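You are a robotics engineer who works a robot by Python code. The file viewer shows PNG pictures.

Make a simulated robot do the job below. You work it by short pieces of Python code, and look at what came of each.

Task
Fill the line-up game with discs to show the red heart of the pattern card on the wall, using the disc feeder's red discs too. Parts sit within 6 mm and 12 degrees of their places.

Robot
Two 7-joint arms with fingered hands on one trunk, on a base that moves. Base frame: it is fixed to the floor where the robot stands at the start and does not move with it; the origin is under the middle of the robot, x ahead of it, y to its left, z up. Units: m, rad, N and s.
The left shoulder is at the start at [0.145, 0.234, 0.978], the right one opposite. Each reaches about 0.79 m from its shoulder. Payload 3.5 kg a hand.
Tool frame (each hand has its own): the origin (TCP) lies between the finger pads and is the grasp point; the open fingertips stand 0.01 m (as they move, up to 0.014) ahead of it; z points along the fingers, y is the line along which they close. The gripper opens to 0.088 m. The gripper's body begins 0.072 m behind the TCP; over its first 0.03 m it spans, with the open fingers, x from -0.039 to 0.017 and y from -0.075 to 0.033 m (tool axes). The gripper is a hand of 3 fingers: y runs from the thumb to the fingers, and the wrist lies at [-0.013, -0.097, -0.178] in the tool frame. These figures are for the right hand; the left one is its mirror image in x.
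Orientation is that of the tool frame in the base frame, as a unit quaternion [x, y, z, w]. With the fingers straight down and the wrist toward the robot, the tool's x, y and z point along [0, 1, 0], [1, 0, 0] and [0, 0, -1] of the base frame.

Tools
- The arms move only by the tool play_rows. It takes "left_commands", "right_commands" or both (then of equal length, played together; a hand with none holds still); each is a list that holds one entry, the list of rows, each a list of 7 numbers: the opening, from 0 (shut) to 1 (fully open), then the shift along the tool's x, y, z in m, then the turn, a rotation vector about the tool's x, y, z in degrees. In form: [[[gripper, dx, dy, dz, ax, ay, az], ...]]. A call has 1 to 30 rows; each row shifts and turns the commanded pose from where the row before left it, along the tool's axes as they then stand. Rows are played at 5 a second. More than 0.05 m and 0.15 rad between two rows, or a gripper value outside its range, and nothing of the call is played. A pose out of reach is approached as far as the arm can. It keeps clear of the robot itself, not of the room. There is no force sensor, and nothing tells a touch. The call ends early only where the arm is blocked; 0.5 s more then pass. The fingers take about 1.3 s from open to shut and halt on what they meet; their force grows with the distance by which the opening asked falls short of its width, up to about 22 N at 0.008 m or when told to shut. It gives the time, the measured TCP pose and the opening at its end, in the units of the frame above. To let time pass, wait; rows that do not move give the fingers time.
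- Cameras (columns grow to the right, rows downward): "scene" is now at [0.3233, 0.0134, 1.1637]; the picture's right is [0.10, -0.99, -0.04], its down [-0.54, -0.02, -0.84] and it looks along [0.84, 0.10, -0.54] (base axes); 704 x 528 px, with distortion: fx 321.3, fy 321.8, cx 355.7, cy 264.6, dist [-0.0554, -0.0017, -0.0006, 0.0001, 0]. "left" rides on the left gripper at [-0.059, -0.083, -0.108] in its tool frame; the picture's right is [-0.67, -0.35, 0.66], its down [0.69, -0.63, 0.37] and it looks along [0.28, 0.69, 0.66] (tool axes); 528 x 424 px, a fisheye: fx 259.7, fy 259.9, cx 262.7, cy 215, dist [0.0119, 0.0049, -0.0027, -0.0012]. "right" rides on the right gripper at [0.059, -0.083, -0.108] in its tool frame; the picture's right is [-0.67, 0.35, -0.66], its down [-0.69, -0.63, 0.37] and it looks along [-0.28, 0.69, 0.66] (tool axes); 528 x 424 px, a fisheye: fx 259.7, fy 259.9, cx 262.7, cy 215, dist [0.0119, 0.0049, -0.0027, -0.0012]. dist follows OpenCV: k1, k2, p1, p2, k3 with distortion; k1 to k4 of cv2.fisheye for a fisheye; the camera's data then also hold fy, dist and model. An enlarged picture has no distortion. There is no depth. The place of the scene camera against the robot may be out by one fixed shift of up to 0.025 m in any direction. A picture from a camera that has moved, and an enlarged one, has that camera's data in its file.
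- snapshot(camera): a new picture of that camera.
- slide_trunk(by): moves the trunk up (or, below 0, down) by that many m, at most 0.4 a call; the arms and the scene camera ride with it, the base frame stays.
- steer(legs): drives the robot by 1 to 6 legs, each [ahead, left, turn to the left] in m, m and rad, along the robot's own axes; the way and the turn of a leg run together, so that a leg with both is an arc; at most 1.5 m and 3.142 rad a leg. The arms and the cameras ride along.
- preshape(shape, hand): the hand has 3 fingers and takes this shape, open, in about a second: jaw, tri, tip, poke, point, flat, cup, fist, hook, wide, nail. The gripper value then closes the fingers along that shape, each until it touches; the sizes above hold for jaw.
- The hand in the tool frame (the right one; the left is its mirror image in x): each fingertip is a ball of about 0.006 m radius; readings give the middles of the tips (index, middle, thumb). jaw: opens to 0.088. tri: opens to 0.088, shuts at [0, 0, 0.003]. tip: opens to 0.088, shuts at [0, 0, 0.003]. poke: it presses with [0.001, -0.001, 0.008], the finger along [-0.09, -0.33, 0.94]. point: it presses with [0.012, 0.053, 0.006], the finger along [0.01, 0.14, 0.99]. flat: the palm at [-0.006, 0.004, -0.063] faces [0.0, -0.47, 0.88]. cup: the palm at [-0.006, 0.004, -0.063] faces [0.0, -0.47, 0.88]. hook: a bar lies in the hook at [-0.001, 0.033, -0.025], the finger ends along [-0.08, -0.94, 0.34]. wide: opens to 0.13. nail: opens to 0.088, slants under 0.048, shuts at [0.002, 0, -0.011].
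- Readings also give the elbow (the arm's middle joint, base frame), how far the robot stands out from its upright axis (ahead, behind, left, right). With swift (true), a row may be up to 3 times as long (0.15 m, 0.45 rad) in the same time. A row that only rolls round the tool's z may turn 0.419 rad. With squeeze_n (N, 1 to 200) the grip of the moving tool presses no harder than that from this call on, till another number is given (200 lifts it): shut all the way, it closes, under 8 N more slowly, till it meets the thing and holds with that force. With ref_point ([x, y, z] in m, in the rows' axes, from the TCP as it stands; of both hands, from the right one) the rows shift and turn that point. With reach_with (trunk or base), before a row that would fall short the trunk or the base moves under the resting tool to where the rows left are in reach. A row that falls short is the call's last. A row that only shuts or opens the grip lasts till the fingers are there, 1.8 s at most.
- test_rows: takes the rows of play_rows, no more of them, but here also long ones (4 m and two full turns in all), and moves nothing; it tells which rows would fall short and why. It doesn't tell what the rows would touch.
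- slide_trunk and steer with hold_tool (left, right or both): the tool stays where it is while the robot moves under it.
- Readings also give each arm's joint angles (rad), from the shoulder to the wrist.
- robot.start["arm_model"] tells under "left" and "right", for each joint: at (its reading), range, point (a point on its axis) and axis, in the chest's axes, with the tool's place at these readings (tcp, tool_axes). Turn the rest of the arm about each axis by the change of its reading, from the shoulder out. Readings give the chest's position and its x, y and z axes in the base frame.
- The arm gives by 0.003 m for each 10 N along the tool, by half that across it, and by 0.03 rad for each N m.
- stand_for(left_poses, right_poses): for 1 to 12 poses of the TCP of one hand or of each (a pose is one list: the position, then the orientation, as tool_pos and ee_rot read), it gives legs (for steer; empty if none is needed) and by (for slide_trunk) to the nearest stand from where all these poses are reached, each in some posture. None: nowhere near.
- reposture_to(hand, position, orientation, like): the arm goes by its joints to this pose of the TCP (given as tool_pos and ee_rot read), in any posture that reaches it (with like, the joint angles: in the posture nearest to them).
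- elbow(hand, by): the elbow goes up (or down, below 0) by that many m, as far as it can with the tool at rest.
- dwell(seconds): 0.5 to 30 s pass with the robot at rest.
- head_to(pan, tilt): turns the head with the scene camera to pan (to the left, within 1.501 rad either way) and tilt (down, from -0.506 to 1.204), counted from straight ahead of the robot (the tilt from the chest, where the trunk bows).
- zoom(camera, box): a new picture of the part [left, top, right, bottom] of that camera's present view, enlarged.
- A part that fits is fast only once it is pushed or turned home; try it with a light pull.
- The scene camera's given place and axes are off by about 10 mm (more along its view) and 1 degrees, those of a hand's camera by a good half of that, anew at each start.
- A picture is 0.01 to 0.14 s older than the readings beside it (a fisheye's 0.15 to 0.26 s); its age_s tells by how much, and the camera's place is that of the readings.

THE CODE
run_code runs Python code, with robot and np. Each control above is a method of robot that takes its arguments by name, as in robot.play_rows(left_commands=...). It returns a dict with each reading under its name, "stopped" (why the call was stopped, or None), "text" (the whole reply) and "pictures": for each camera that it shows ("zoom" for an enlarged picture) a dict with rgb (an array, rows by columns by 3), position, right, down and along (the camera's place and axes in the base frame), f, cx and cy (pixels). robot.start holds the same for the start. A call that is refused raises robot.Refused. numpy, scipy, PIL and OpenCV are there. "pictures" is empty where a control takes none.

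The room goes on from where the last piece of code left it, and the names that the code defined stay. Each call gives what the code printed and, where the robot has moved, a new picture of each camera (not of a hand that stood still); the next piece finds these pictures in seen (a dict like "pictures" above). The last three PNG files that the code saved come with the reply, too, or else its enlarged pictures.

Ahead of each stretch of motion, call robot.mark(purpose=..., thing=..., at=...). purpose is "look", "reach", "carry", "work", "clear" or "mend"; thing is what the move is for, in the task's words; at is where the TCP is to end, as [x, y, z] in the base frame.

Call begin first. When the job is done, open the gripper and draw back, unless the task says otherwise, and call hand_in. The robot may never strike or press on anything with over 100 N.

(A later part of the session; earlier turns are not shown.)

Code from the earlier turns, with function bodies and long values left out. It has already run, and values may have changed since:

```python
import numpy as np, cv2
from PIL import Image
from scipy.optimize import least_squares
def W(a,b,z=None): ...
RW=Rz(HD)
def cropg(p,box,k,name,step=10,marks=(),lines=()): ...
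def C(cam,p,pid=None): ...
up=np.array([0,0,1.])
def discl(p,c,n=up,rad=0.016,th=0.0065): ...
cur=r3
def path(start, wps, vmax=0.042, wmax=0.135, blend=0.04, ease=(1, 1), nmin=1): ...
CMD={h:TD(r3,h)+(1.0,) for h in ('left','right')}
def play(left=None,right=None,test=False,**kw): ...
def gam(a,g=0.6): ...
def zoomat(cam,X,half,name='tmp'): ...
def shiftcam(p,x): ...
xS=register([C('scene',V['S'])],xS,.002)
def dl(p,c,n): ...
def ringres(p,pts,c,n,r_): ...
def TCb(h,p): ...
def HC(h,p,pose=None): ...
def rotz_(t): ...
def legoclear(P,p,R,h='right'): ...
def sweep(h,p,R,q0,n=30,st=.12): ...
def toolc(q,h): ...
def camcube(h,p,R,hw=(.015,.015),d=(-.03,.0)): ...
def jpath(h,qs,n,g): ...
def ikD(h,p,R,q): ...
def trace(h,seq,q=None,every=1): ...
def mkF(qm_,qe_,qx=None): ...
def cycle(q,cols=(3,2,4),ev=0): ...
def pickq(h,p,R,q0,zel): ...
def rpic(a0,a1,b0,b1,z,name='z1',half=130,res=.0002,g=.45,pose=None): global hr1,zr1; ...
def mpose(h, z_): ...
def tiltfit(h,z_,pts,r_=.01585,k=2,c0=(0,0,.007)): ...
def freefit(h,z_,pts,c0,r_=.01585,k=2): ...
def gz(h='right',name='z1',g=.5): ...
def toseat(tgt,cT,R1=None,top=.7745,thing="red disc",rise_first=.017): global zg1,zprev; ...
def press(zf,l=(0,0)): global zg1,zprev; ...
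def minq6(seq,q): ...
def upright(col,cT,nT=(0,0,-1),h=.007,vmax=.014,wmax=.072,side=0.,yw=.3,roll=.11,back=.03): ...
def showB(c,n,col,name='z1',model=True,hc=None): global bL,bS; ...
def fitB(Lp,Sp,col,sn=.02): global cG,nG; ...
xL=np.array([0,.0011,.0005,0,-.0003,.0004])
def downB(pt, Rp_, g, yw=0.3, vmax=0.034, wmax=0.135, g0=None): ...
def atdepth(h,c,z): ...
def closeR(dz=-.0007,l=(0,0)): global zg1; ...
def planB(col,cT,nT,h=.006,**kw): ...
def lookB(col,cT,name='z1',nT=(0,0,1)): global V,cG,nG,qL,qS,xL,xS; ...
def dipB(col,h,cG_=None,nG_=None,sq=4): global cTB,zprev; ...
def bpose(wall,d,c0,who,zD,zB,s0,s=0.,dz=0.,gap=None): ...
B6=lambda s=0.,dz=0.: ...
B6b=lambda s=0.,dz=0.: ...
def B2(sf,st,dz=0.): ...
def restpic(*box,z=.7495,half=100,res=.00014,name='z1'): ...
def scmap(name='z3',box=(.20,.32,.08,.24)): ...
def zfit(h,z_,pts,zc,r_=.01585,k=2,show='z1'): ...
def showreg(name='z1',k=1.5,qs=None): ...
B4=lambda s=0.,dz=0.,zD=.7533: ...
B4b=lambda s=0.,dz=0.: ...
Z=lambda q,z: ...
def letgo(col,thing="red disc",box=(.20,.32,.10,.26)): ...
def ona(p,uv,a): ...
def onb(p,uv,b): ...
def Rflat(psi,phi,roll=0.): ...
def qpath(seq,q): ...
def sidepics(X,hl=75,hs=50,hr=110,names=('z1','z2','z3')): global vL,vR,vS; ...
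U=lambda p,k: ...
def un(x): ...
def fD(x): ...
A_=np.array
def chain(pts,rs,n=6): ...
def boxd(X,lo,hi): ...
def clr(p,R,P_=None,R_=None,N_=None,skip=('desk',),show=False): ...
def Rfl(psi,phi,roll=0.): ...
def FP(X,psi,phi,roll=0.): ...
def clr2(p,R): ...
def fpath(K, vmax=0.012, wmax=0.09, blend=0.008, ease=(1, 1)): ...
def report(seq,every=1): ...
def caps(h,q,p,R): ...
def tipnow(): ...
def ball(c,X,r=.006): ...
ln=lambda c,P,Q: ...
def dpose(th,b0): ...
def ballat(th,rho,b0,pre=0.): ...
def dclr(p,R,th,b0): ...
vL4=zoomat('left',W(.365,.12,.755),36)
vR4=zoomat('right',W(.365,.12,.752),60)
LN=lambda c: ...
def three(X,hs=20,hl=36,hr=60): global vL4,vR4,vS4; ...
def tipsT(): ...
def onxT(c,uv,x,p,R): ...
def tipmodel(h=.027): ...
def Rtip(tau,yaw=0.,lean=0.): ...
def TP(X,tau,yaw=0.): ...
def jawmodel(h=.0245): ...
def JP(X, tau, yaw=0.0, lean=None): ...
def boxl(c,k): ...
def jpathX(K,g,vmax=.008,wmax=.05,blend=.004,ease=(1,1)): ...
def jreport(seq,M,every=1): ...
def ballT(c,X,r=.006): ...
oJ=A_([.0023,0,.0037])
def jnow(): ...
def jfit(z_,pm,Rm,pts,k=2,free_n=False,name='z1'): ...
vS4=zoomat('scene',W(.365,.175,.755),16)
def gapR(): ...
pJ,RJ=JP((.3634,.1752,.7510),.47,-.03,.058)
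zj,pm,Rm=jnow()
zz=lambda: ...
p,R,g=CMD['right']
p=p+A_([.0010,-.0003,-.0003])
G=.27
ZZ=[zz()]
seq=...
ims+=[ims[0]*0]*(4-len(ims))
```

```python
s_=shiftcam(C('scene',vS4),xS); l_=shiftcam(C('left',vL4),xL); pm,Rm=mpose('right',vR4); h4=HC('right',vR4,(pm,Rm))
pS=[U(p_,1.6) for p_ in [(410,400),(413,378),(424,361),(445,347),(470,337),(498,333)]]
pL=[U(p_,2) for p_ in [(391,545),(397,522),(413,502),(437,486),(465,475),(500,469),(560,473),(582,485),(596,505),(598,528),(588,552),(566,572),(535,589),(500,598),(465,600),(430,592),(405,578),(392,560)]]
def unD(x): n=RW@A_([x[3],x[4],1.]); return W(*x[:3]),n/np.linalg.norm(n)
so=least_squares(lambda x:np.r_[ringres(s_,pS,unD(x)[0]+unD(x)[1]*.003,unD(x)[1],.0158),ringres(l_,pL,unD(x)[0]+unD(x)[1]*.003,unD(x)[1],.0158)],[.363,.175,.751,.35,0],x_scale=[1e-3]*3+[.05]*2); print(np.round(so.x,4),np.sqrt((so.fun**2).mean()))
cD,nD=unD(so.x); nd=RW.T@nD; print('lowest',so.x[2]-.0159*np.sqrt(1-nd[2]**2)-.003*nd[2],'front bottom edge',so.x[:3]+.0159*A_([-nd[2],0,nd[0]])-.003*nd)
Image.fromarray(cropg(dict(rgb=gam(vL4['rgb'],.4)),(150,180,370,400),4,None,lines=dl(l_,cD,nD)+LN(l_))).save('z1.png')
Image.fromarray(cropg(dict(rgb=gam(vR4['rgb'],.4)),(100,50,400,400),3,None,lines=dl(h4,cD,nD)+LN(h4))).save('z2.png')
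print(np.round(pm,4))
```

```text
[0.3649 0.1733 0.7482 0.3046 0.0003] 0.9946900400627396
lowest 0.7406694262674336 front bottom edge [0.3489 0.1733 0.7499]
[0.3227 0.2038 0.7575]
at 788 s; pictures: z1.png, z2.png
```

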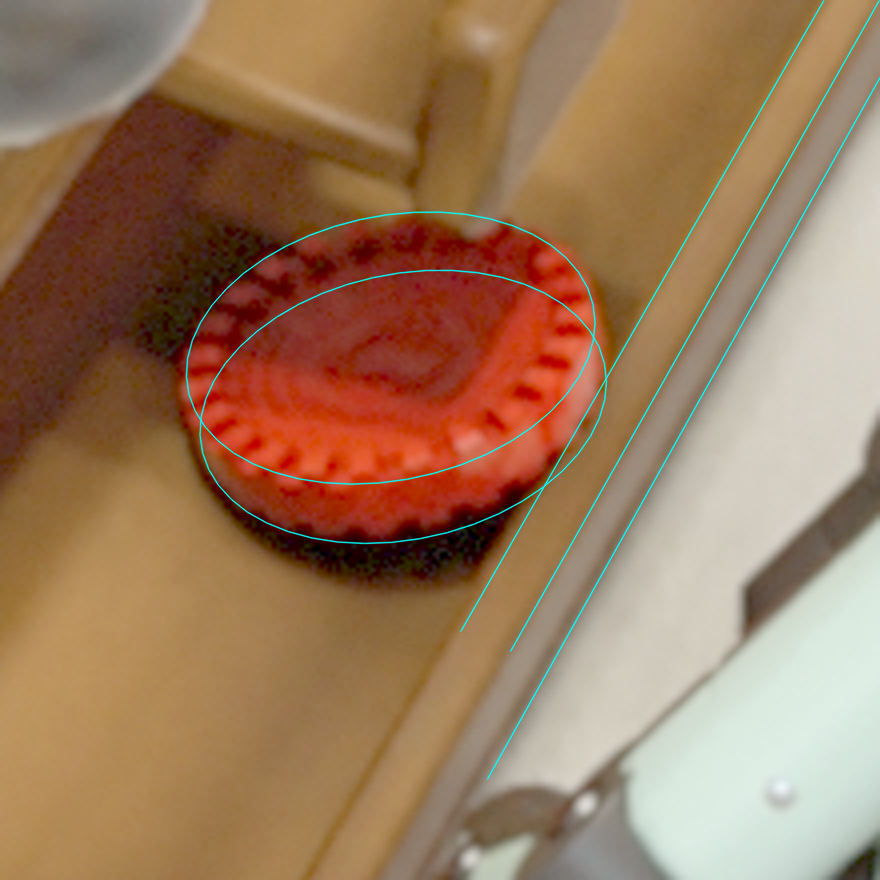

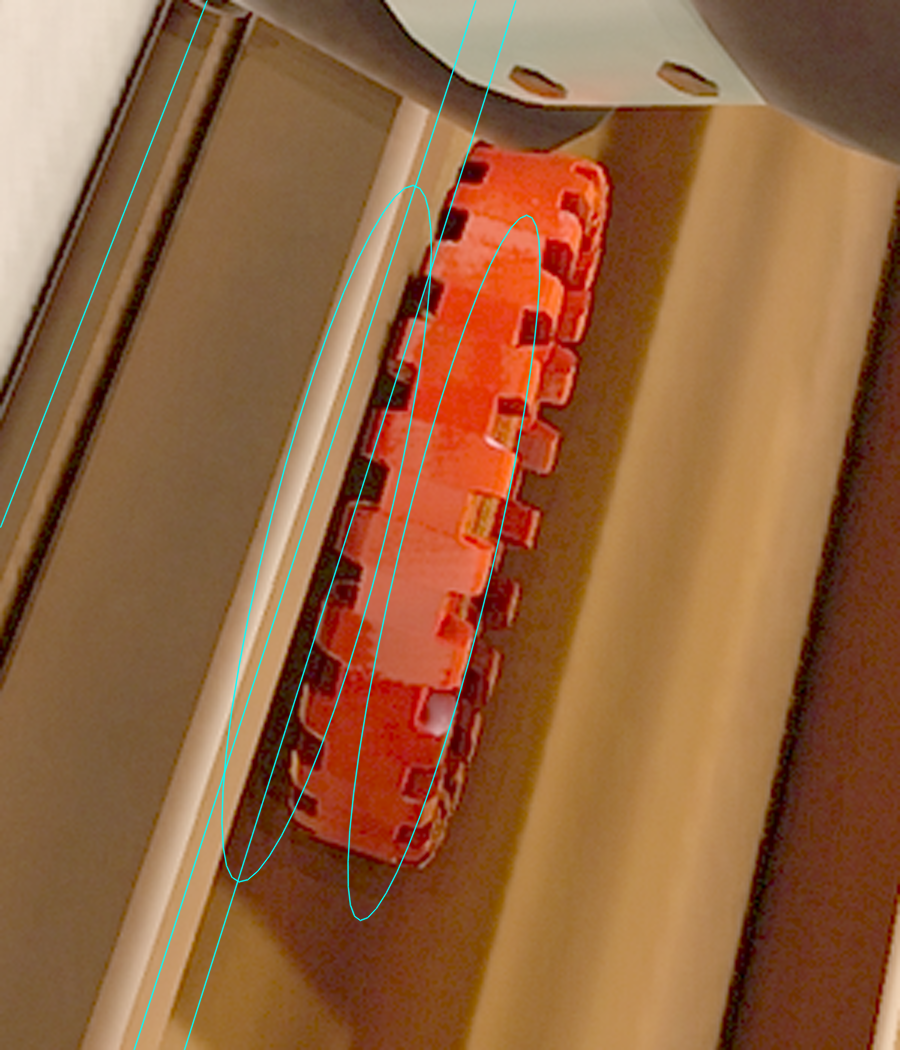

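```python
robot.mark(purpose='mend',thing='red disc leaning in the catch tray: pinch its rim at the middle',at=[float(v) for v in W(*JP((.365,.1755,.753),.45,-.03,.05)[0])])
p,R,g=CMD['right']; G=.52; RJ=JP((0,0,0),.45,-.03,.05)[1]
seq=path((p,R,G),[(A_(X)-RJ@oJ,RJ,G) for X in ((.324,.186,.768),(.334,.1750,.771),(.353,.1748,.768),(.3635,.1748,.7585))],vmax=.009,blend=.004)
jreport(seq,jawmodel(.029),2)
o=play(right=seq,squeeze_n=2); zj,pm,Rm=jnow()
vS4=zoomat('scene',W(.365,.175,.755),16); Image.fromarray(cv2.resize(gam(vS4['rgb'],.35),None,fx=1.6,fy=1.6,interpolation=cv2.INTER_CUBIC)).save('z2.png')
```

```text
0 [0.3209 0.2028 0.7561]    lip 8.8(middle), btray 11.0(index), desk 17.4(thumb), cheekL 29.5(middle), tab 32.7(thumb)
2 [0.3233 0.1897 0.7654]    lip 14.2(middle), btray 18.2(index), desk 26.9(thumb), tab 27.3(thumb), stem 28.2(thumb)
4 [0.3323 0.1771 0.7704]    lip 13.5(thumb), tab 13.9(middle), stem 14.3(middle), btray 28.5(index), slider 31.0(middle)
6 [0.3483 0.1748 0.7687]    lip 8.1(thumb), stem 10.3(middle), tab 10.3(middle), slider 16.3(middle), frame 24.1(middle)
8 [0.3615 0.1748 0.7603]    lip 6.9(index), slider 7.2(middle), tab 11.5(middle), stem 12.4(middle), frame 15.0(middle)
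9 [0.3635 0.1748 0.7585]    slider 6.1(middle), lip 7.6(index), tab 10.8(middle), stem 12.7(middle), frame 14.0(middle)
right 10 rows lego 0.046 margin 0.60 dq 0.07 err 0.0001 [ 1.25  0.72 -1.97  0.84 -0.    0.7   0.42] elbow [0.08 0.06 1.11]
right t=790.0 [0.3642 0.1752 0.7629] err [0.2 0.6 0.1] open 0.0453 tips [0.0045, 0.0283, 0.0031] [-0.0007, -0.03, 0.0031] q [ 1.24  0.71 -1.96  0.81 -0.02  0.73  0.42]
tips [[0.3627, 0.2038, 0.759], [0.3742, 0.2039, 0.7653], [0.3661, 0.1454, 0.758]] mid [0.3644 0.1746 0.7585] tool [[0.0045, 0.0283, 0.0031], [-0.0086, 0.029, 0.0024], [-0.0007, -0.03, 0.0031]]
    slider 5.7(middle), lip 7.8(index), tab 11.1(middle), stem 13.4(index), frame 13.6(middle)
at 790 s; pictures: scene, right, z1.png, z2.png
```

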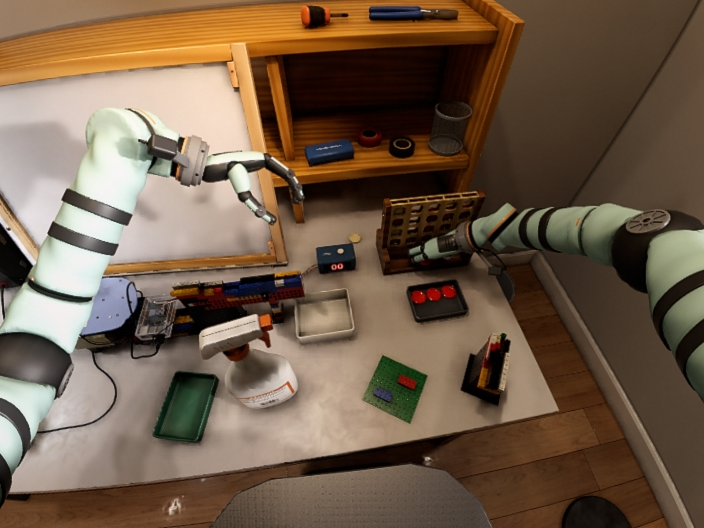

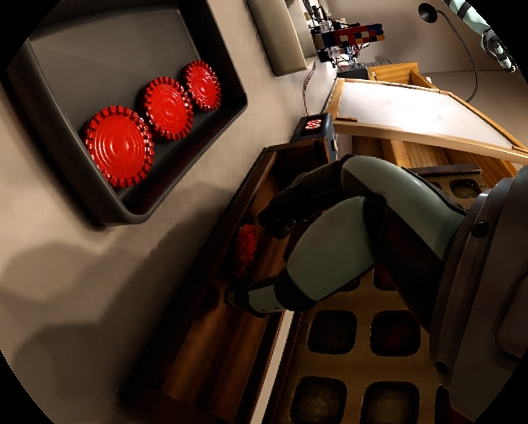

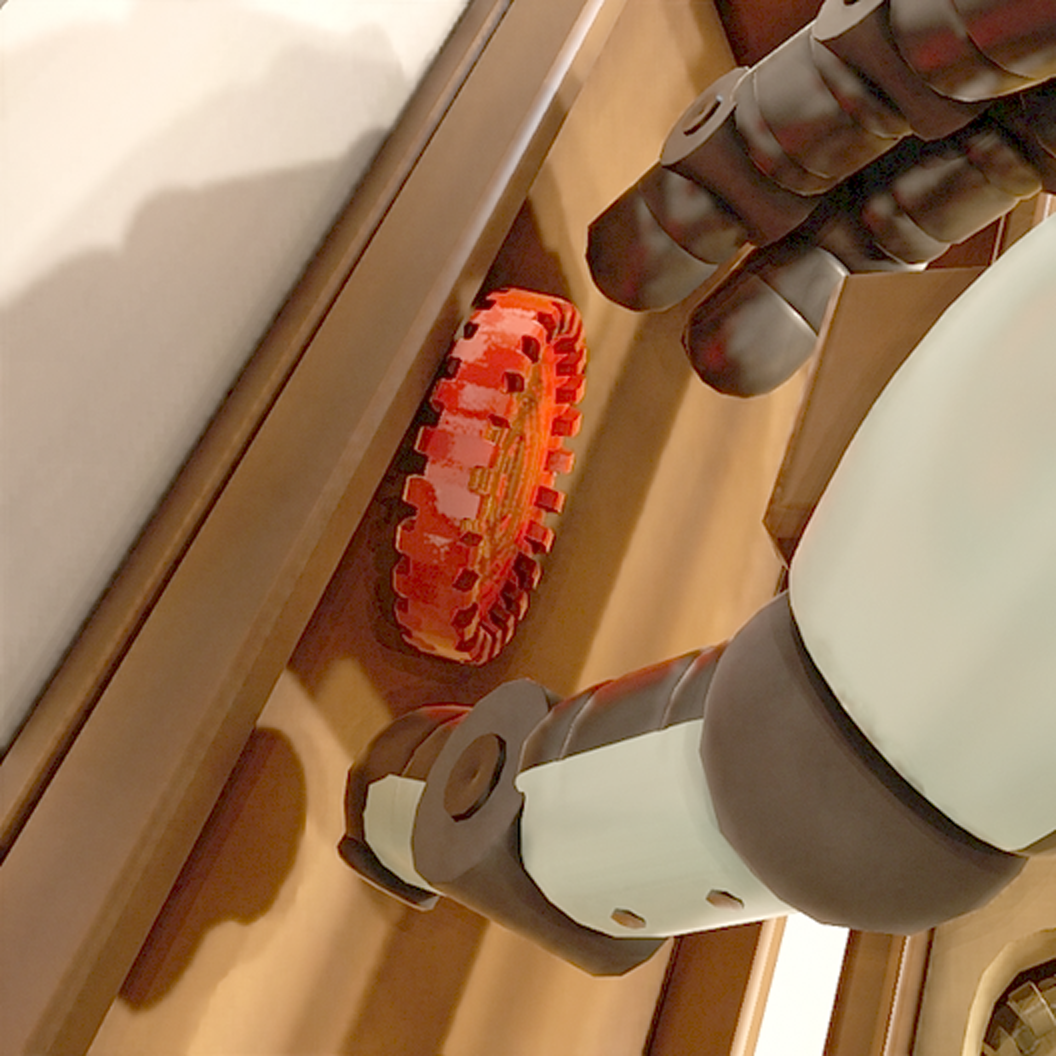

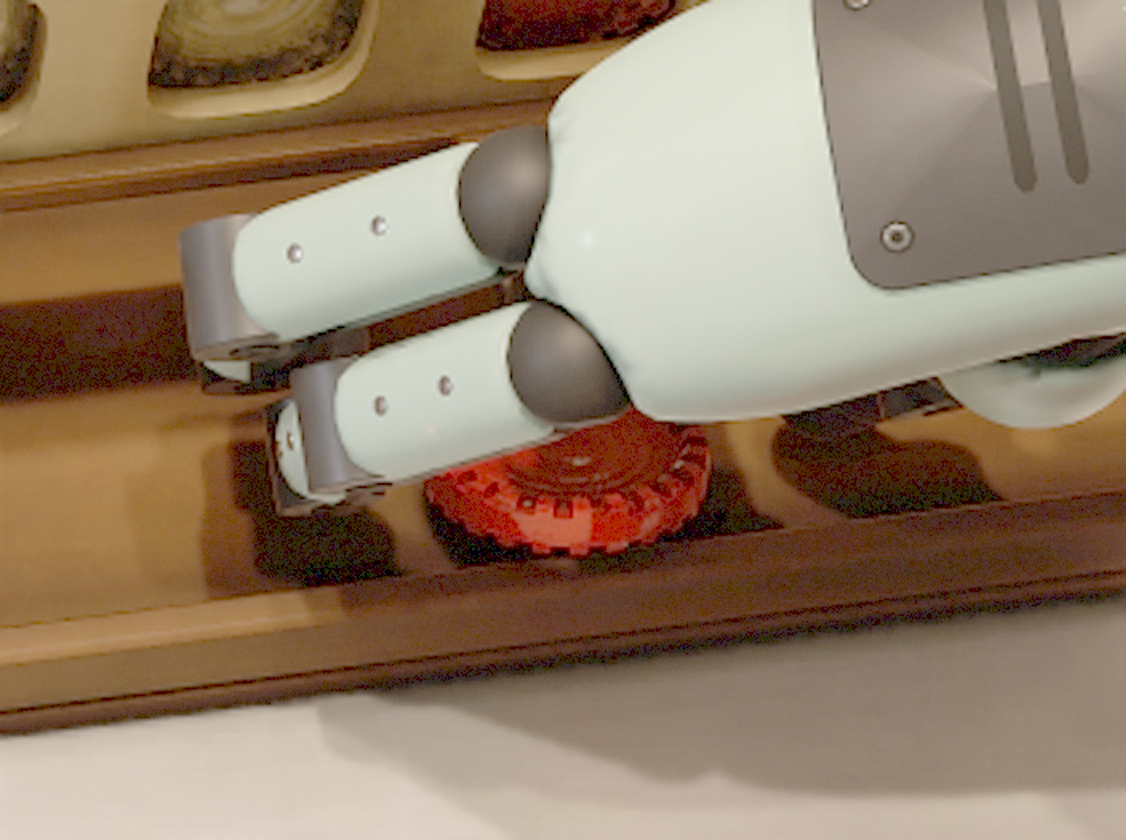

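```python
q_=TCb('right',zj)
top=[U(p_,2) for p_ in [(560,298),(578,315),(586,350),(586,390),(581,422),(573,462),(563,502),(553,541),(541,578),(526,612),(511,640),(492,660),(478,600),(484,545),(496,480),(511,425),(526,382),(540,345)]]
bot=[U(p_,2) for p_ in [(492,294),(470,316),(450,352),(432,395),(417,440),(404,490),(396,538),(392,585),(397,625),(410,648)]]
def unT(x): n=Rm.T@A_([x[3],x[4],1.]); return x[:3],n/np.linalg.norm(n)
so=least_squares(lambda x:np.r_[ringres(q_,top,unT(x)[0]+unT(x)[1]*.003,unT(x)[1],.0158),ringres(q_,bot,unT(x)[0]-unT(x)[1]*.003,unT(x)[1],.0158)],[.004,0,.008,.33,0],x_scale=[1e-3]*3+[.05]*2,loss='soft_l1'); c,n=unT(so.x)
print('tool',np.round(c*1e3,1),'desk',np.round(pm+Rm@c,4),np.round(Rm@n,3),'rms',np.sqrt((so.fun**2).mean()))
Image.fromarray(cropg(dict(rgb=gam(zj['rgb'],.45)),(100,60,430,480),3,None,lines=dl(q_,c,n)+[ballT(q_,x) for x in A_(cur['right_fingertips'])])).save('z1.png')
```

```text
tool [ 9.9 -5.2  0.7] desk [0.3561 0.1705 0.757 ] [0.384 0.015 0.923] rms 2.112521671050057
at 790 s; pictures: z1.png
```

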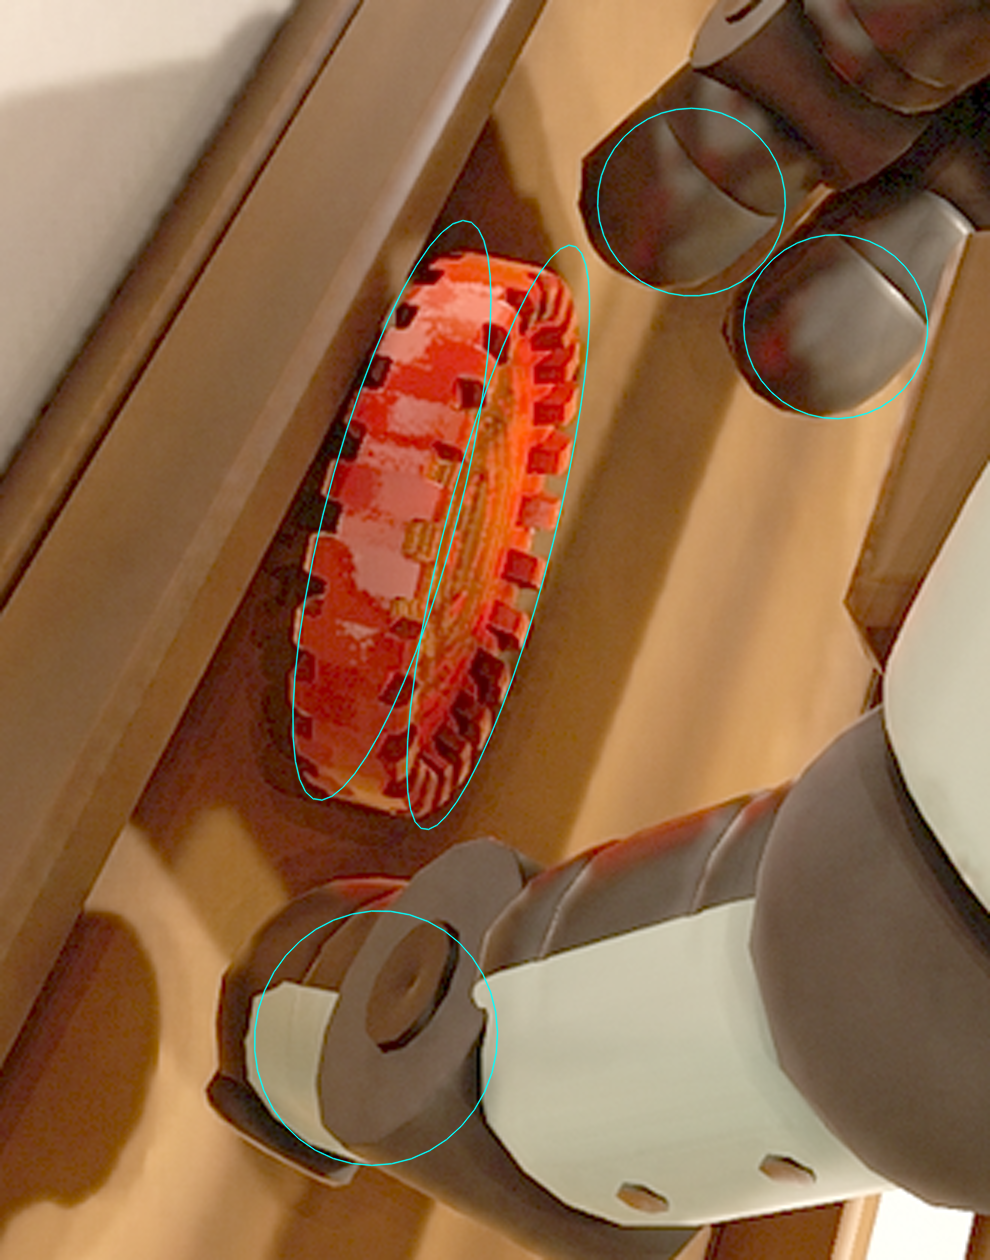

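```python
top2=top+[U(p_,2) for p_ in [(563,297),(478,665)]]; bot2=bot+[U(p_,2) for p_ in [(508,288),(420,654)]]
ends=np.array([U(p_,2) for p_ in [(535,291),(450,661)]])
def fT(x):
    c,n=unT(x); t=x[5]/2
    return np.r_[ringres(q_,top2,c+n*t,n,.0157),ringres(q_,bot2,c-n*t,n,.0157),3*ringres(q_,ends,c,n,.0159)]
so=least_squares(fT,[.004,0,.008,.33,0,.0065],x_scale=[1e-3]*3+[.05]*2+[1e-3],loss='soft_l1'); c,n=unT(so.x)
print('tool',np.round(c*1e3,1),'desk',np.round(pm+Rm@c,4),np.round(Rm@n,3),'th',so.x[5],'rms',np.sqrt((so.fun**2).mean()))
cw=pm+Rm@c
Image.fromarray(cropg(dict(rgb=gam(zj['rgb'],.45)),(100,60,430,480),3,None,lines=discl(q_,c+n*so.x[5]/2,n,th=so.x[5])+[ballT(q_,x) for x in A_(cur['right_fingertips'])])).save('z1.png')
```

```text
tool [ 7.5 -2.   5.9] desk [0.3605 0.1738 0.7535] [0.373 0.016 0.928] th 0.006596953820729359 rms 1.6570818587868432
at 790 s; pictures: z1.png
```

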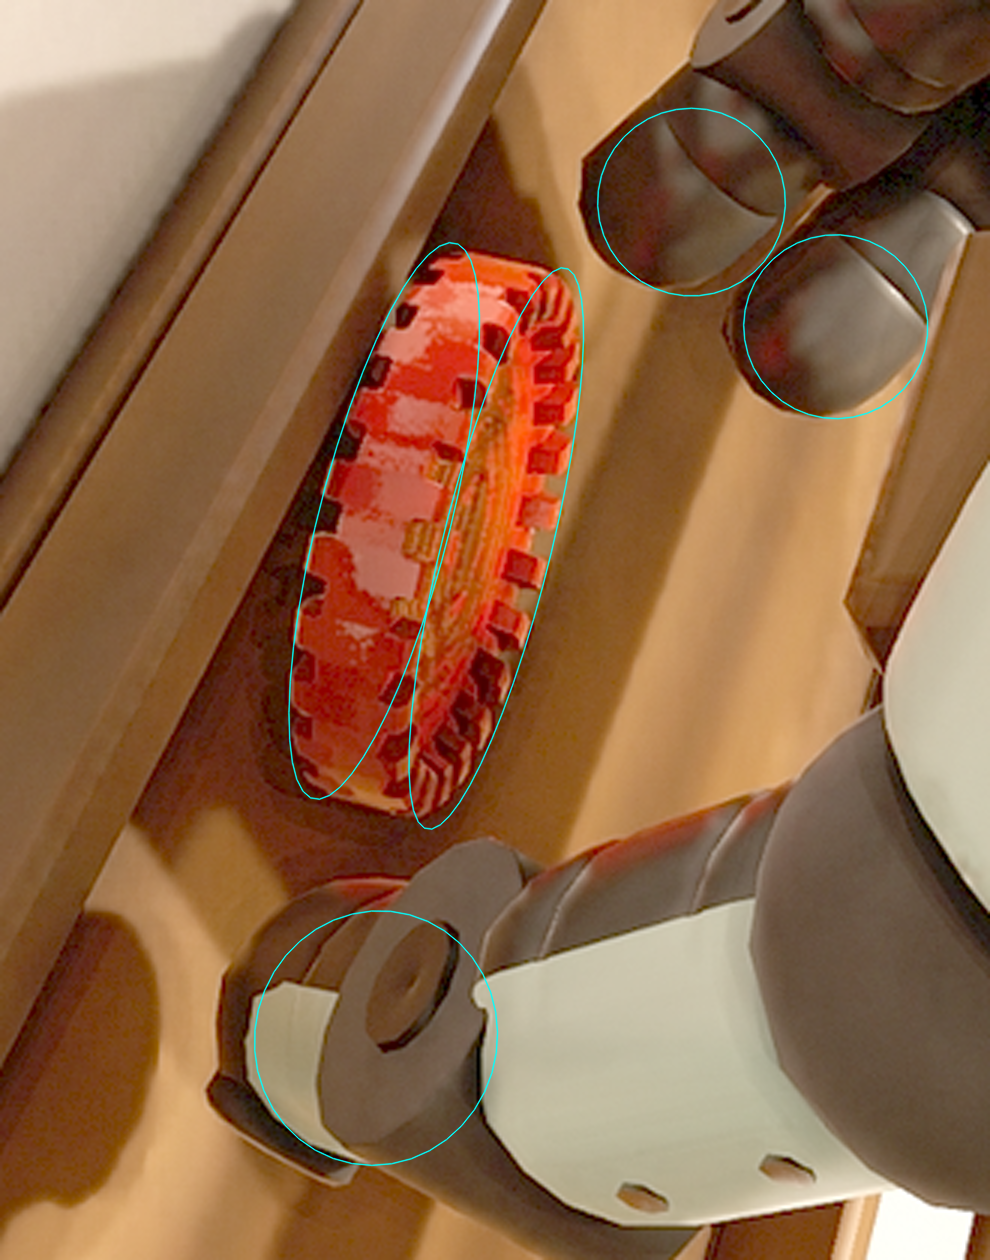

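```python
p,R,g=CMD['right']; d=A_([-.0008,0,-.0053]); G=.28
o=play(right=[(p+d*.25,R,g),(p+d*.65,R,g),(p+d*.92,R,g),(p+d,R,g)],squeeze_n=2); zj,pm,Rm=jnow(); ZZ=[zz()]
t=A_(cur['right_fingertips']); mid=pm+Rm@(t[0]+t[2])/2
if abs(mid[2]-.7528)<.0016 and abs(mid[0]-.3634)<.002:
    p,R,g=CMD['right']
    o=play(right=[(p,R,G),(p,R,G),(p,R,G)],squeeze_n=2); print(cur['right_fingertips'],gapR()); ZZ.append(zz())
    if gapR()<.0445 and gapR()>.040:
        o=play(right=[(p+up*dz+A_([da,db,0]),R,G) for dz,da,db in ((.0015,0,0),(.0045,0,0),(.0085,0,.0005),(.0125,-.0005,.001),(.0155,-.0015,.0012),(.0168,-.002,.0012))],squeeze_n=2); print(cur['right_fingertips'],gapR()); ZZ.append(zz())
ims=[cv2.resize(gam(z['rgb'],.45),(640,640)) for z in ZZ]; ims+=[ims[0]*0]*(4-len(ims))
Image.fromarray(np.vstack([np.hstack(ims[:2]),np.hstack(ims[2:])])).save('z2.png')
```

```text
right t=791.1 [0.3638 0.1756 0.7569] err [ 0.7  1.  -0.6] open 0.0454 tips [0.0045, 0.0283, 0.0031] [-0.0007, -0.03, 0.0031] q [ 1.23  0.69 -1.96  0.78 -0.02  0.74  0.41]
tips [[0.3625, 0.2039, 0.7527], [0.374, 0.204, 0.7591], [0.3658, 0.1455, 0.7518]] mid [0.3642 0.1747 0.7523] tool [[0.0045, 0.0283, 0.0031], [-0.0086, 0.029, 0.0024], [-0.0007, -0.03, 0.0031]]
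    lip 4.2(index), slider 8.4(middle), tab 9.3(middle), desk 13.1(thumb), stem 13.2(middle)
right t=794.0 [0.364  0.1755 0.7569] err [ 0.8  0.9 -0.6] open 0.029 tips [0.0045, 0.0203, 0.0028] [0.0005, -0.0207, 0.0025] q [ 1.23  0.69 -1.96  0.78 -0.02  0.74  0.41]
[[0.0045, 0.0203, 0.0028], [-0.0097, 0.0213, 0.0033], [0.0005, -0.0207, 0.0025]] 0.040999999999999995
right t=795.9 [0.3617 0.176  0.7718] err [ 0.5  0.3 -2.5] open 0.0283 tips [0.0045, 0.0203, 0.0028] [0.0005, -0.0207, 0.0025] q [ 1.26  0.75 -1.96  0.89 -0.02  0.68  0.44]
[[0.0045, 0.0203, 0.0028], [-0.0089, 0.0199, 0.0033], [0.0005, -0.0207, 0.0025]] 0.040999999999999995
at 796 s; pictures: scene, right, z1.png, z2.png
```

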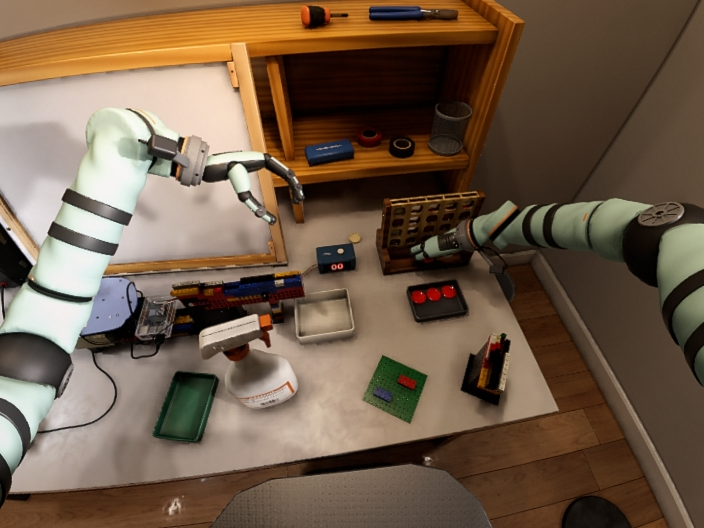

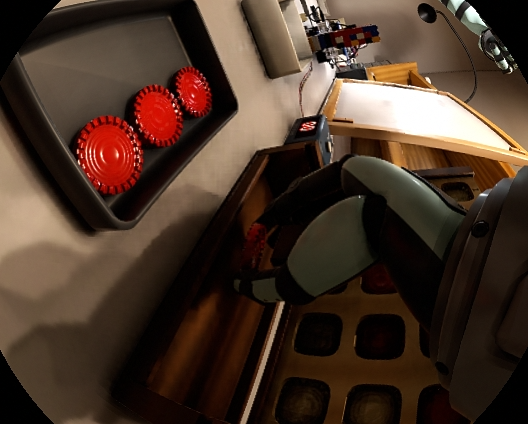

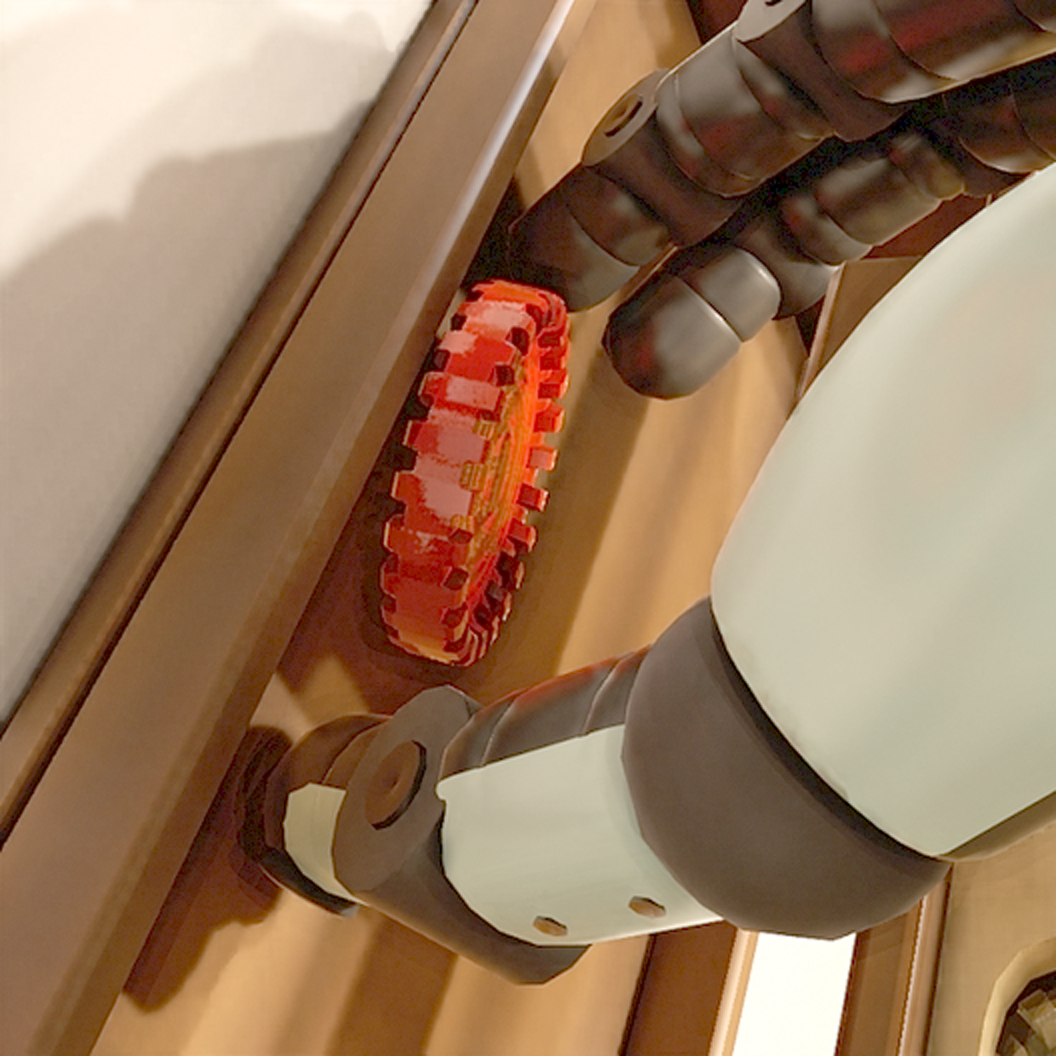

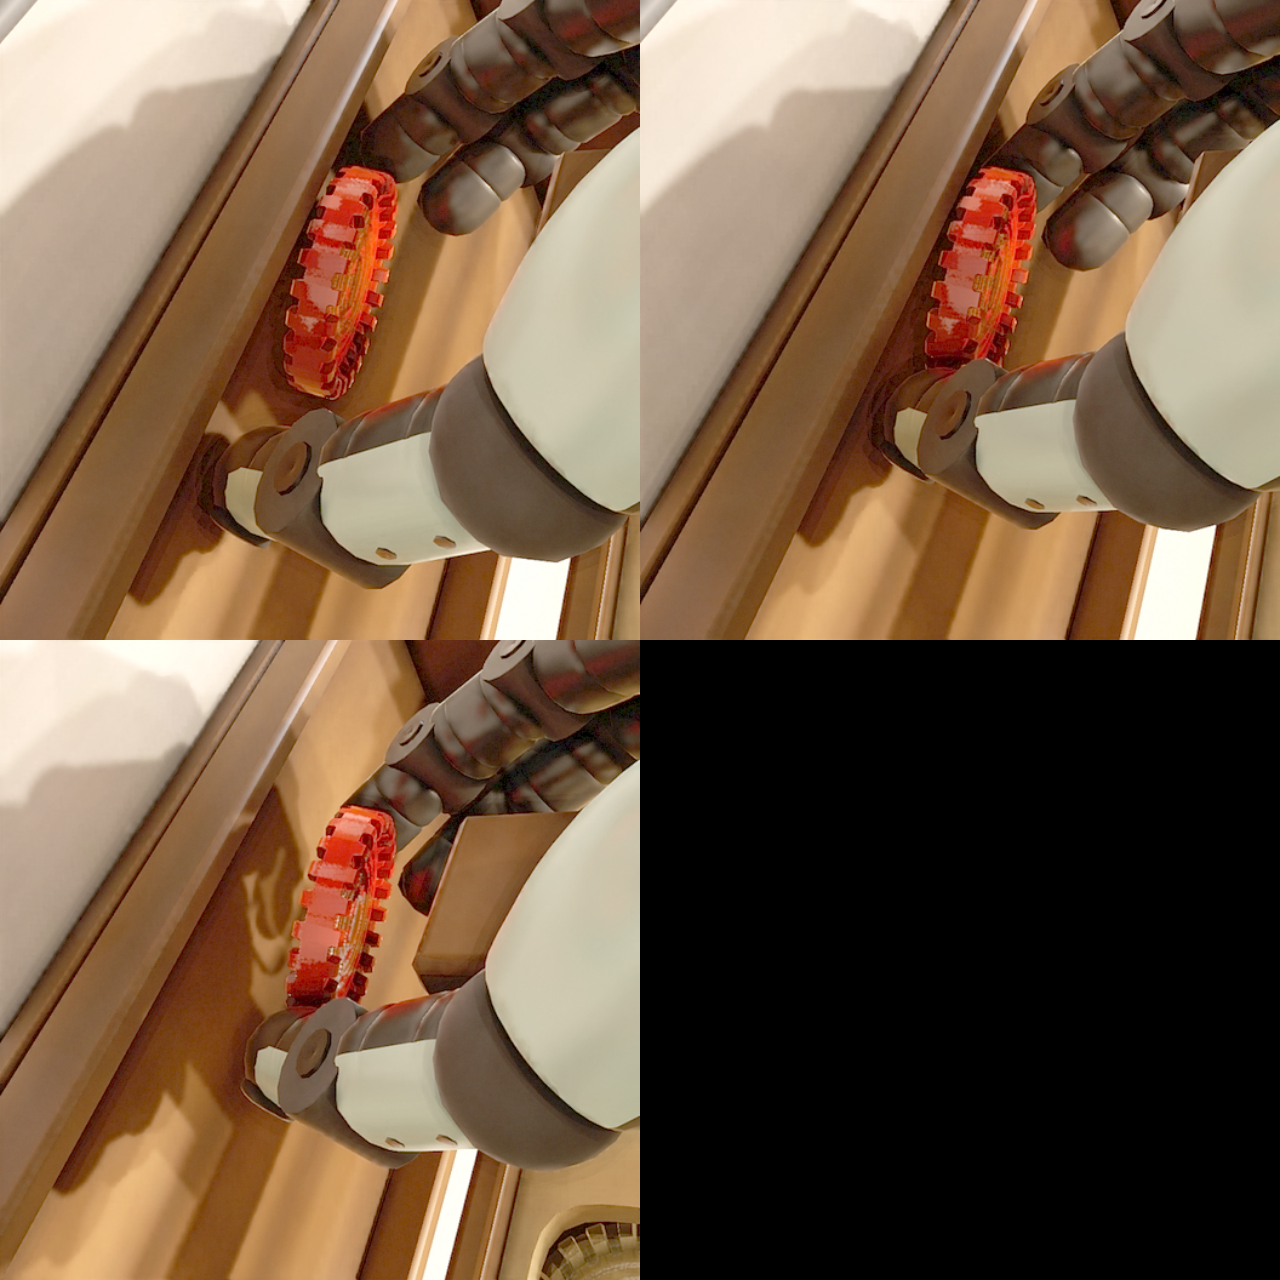

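```python
p,R,g=CMD['right']; print(np.round(p+R@oJ,4))
robot.mark(purpose='mend',thing='red disc: carry it out of the catch tray onto the desk',at=[float(v) for v in W(*(A_([.320,.208,.7495])-R@oJ))])
seq=path(CMD['right'],[(A_(X)-R@oJ,R,g) for X in ((.356,.1760,.7720),(.340,.1760,.7735),(.323,.180,.7725),(.3195,.200,.762),(.3190,.208,.7525))],vmax=.008,blend=.004)
jreport(seq,jawmodel(.020),2)
o=play(right=seq,squeeze_n=2); print(cur['right_fingertips'],gapR())
za_=zz(); Image.fromarray(cv2.resize(gam(za_['rgb'],.45),(1056,1056))).save('z1.png')
pm,Rm=mpose('right',za_); t=A_(cur['right_fingertips']); print(np.round(pm+t@Rm.T,4))
vL4=zoomat('left',W(.33,.2,.755),40); Image.fromarray(cv2.resize(gam(vL4['rgb'],.45),None,fx=2,fy=2,interpolation=cv2.INTER_CUBIC)).save('z2.png')
```

```text
[0.3607 0.176  0.77  ]
0 [0.3584 0.176  0.771 ]    stem 2.8(middle), tab 3.9(thumb), slider 6.5(middle), lip 12.4(index), frame 14.3(middle)
2 [0.3437 0.176  0.7731]    stem 1.9(middle), tab 1.9(middle), lip 12.9(index), slider 19.6(middle), frame 27.1(middle)
4 [0.3284 0.1787 0.7728]    tab 10.4(middle), stem 11.1(middle), lip 17.9(thumb), btray 26.2(index), slider 34.7(middle)
6 [0.3215 0.1888 0.7679]    lip 16.9(middle), btray 17.6(index), tab 23.2(middle), stem 23.9(middle), desk 29.9(thumb)
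8 [0.3194 0.2018 0.7598]    btray 11.5(index), lip 11.9(middle), desk 21.9(thumb), tab 32.2(thumb), stem 33.1(thumb)
10 [0.319  0.208  0.7525]    btray 7.2(index), lip 8.5(middle), desk 14.5(thumb), cheekL 31.7(middle), tab 35.0(thumb)
right 11 rows lego 0.045 margin 0.60 dq 0.06 err 0.0001 [ 1.23  0.83 -1.91  1.19  0.05  0.41  0.45] elbow [0.07 0.03 1.13]
right t=798.5 [0.3196 0.2076 0.7551] err [ 0.1 -0.2 -1.7] open 0.0283 tips [0.0045, 0.0203, 0.0028] [0.0005, -0.0207, 0.0025] q [ 1.23  0.82 -1.9   1.16  0.03  0.44  0.44]
[[0.0045, 0.0203, 0.0028], [-0.0089, 0.0199, 0.0033], [0.0005, -0.0207, 0.0025]] 0.040999999999999995
[[0.3173 0.2283 0.7507]
 [0.3296 0.2273 0.7561]
 [0.3199 0.1871 0.7505]]
at 799 s; pictures: scene, right, z1.png, z2.png
```

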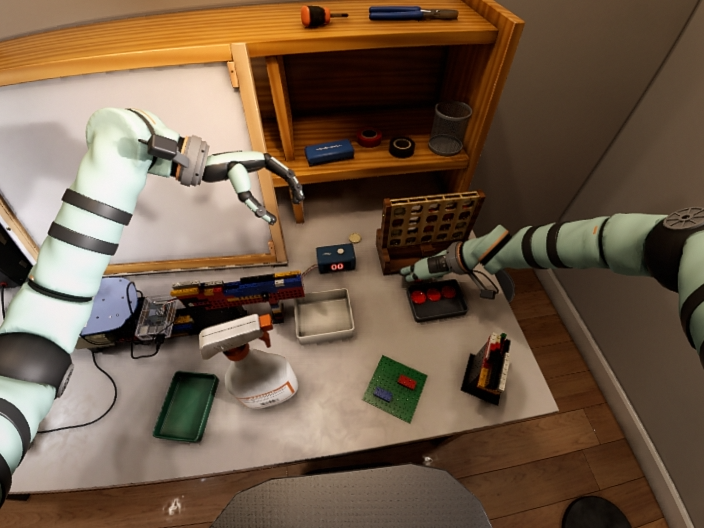

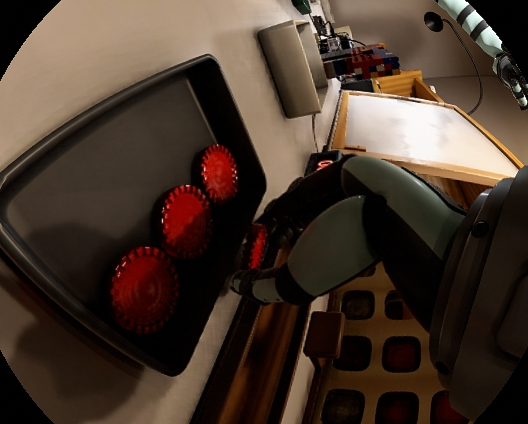

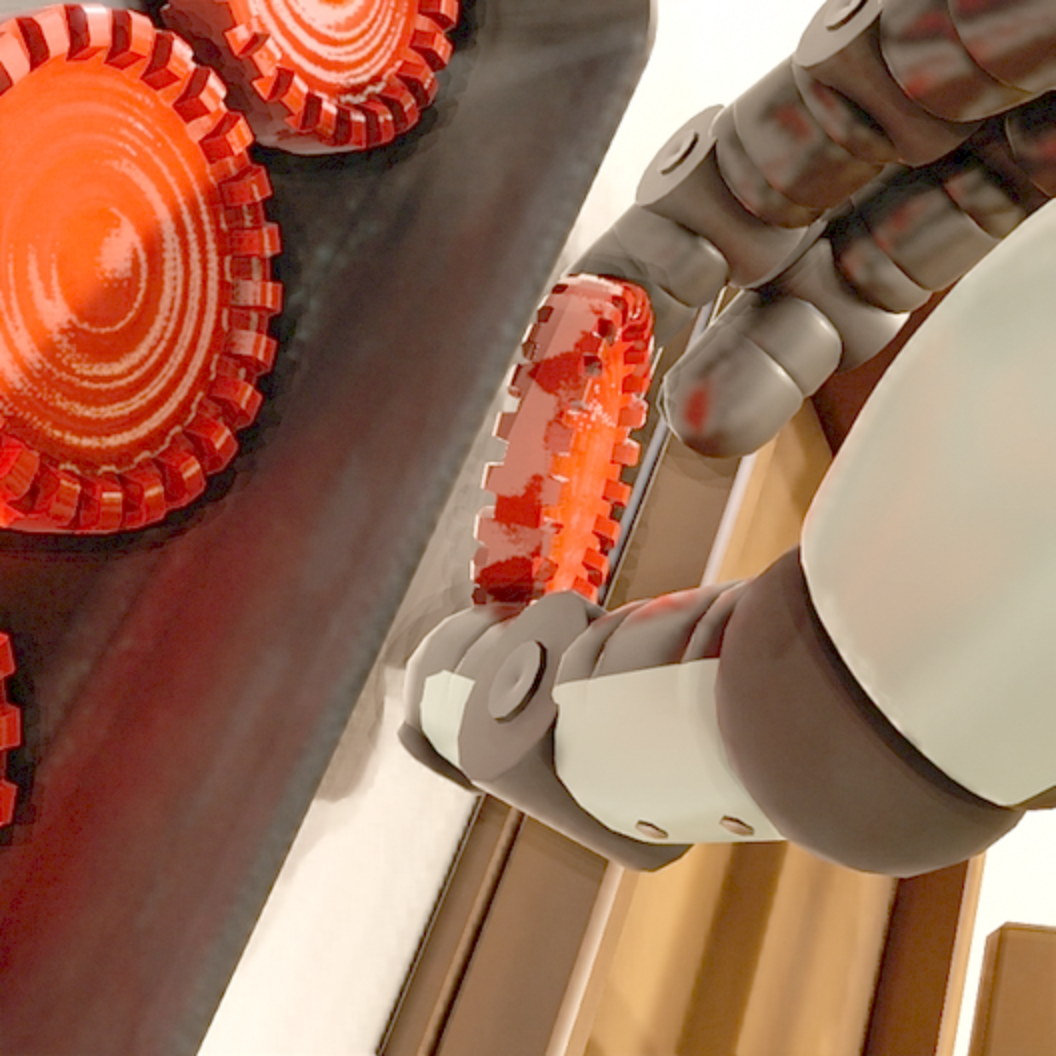

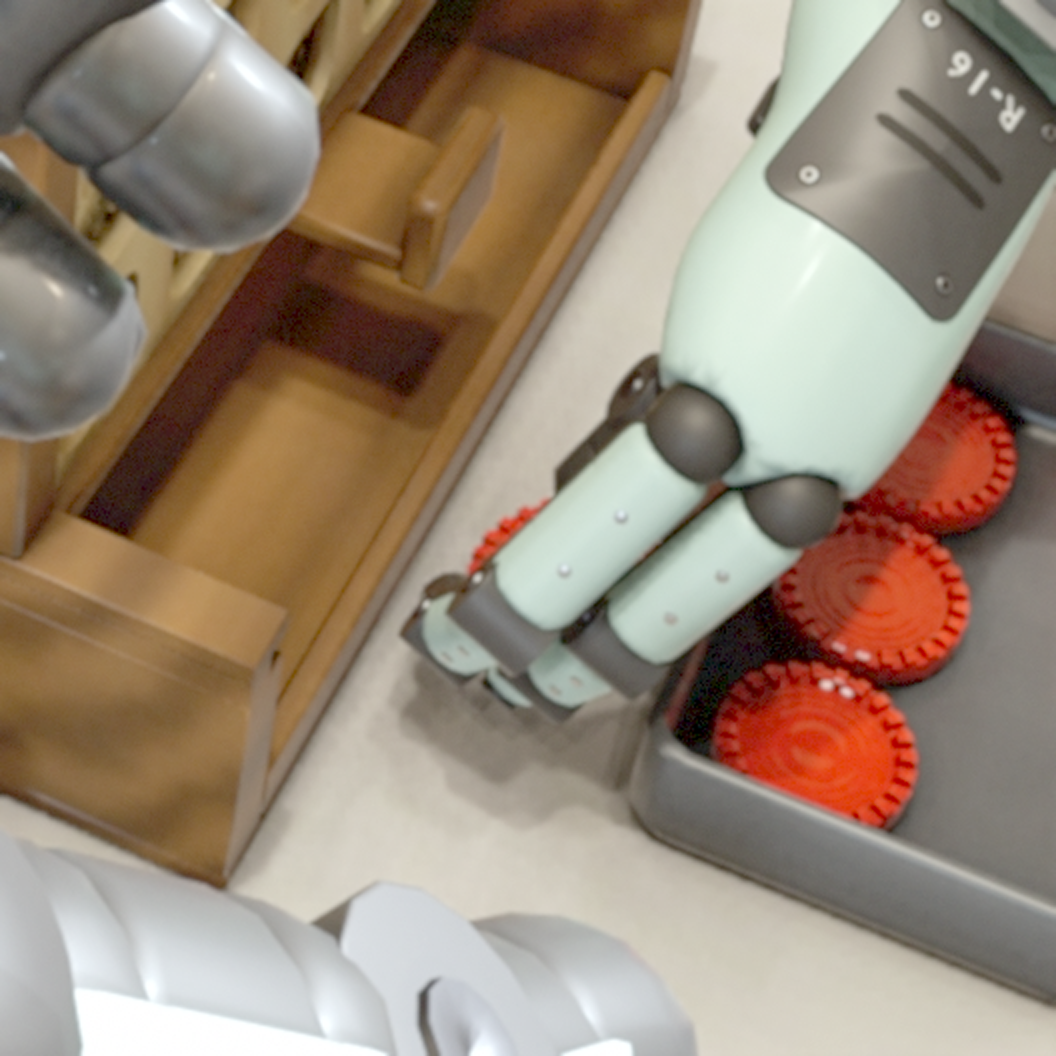

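```python
import inspect, linecache
z_=zoomat('scene',W(.30,.19,.75),70); Image.fromarray(cv2.resize(gam(z_['rgb'],.6),None,fx=1.5,fy=1.5,interpolation=cv2.INTER_CUBIC)).save('a1.png')
z2_=zoomat('left',W(.31,.2,.75),50); Image.fromarray(cv2.resize(gam(z2_['rgb'],.6),None,fx=1.5,fy=1.5,interpolation=cv2.INTER_CUBIC)).save('a2.png')
z3_=gz(name='a3')
print(CMD['right'], cur['right_joint angles'])
```

```text
(array([ 0.3,  0. , -3.7]), array([ 0.0042, -0.0009,  0.007 ])) [[0.0045, 0.0203, 0.0028], [-0.0089, 0.0199, 0.0033], [0.0005, -0.0207, 0.0025]]
(array([0.3195, 0.2078, 0.7568]), array([[-0.8994,  0.03  ,  0.4361],
       [ 0.0487,  0.9983,  0.0319],
       [-0.4344,  0.05  , -0.8993]]), 0.28) [1.229, 0.82, -1.904, 1.161, 0.031, 0.435, 0.445]
at 799 s; pictures: a1.png, a2.png, a3.png
```

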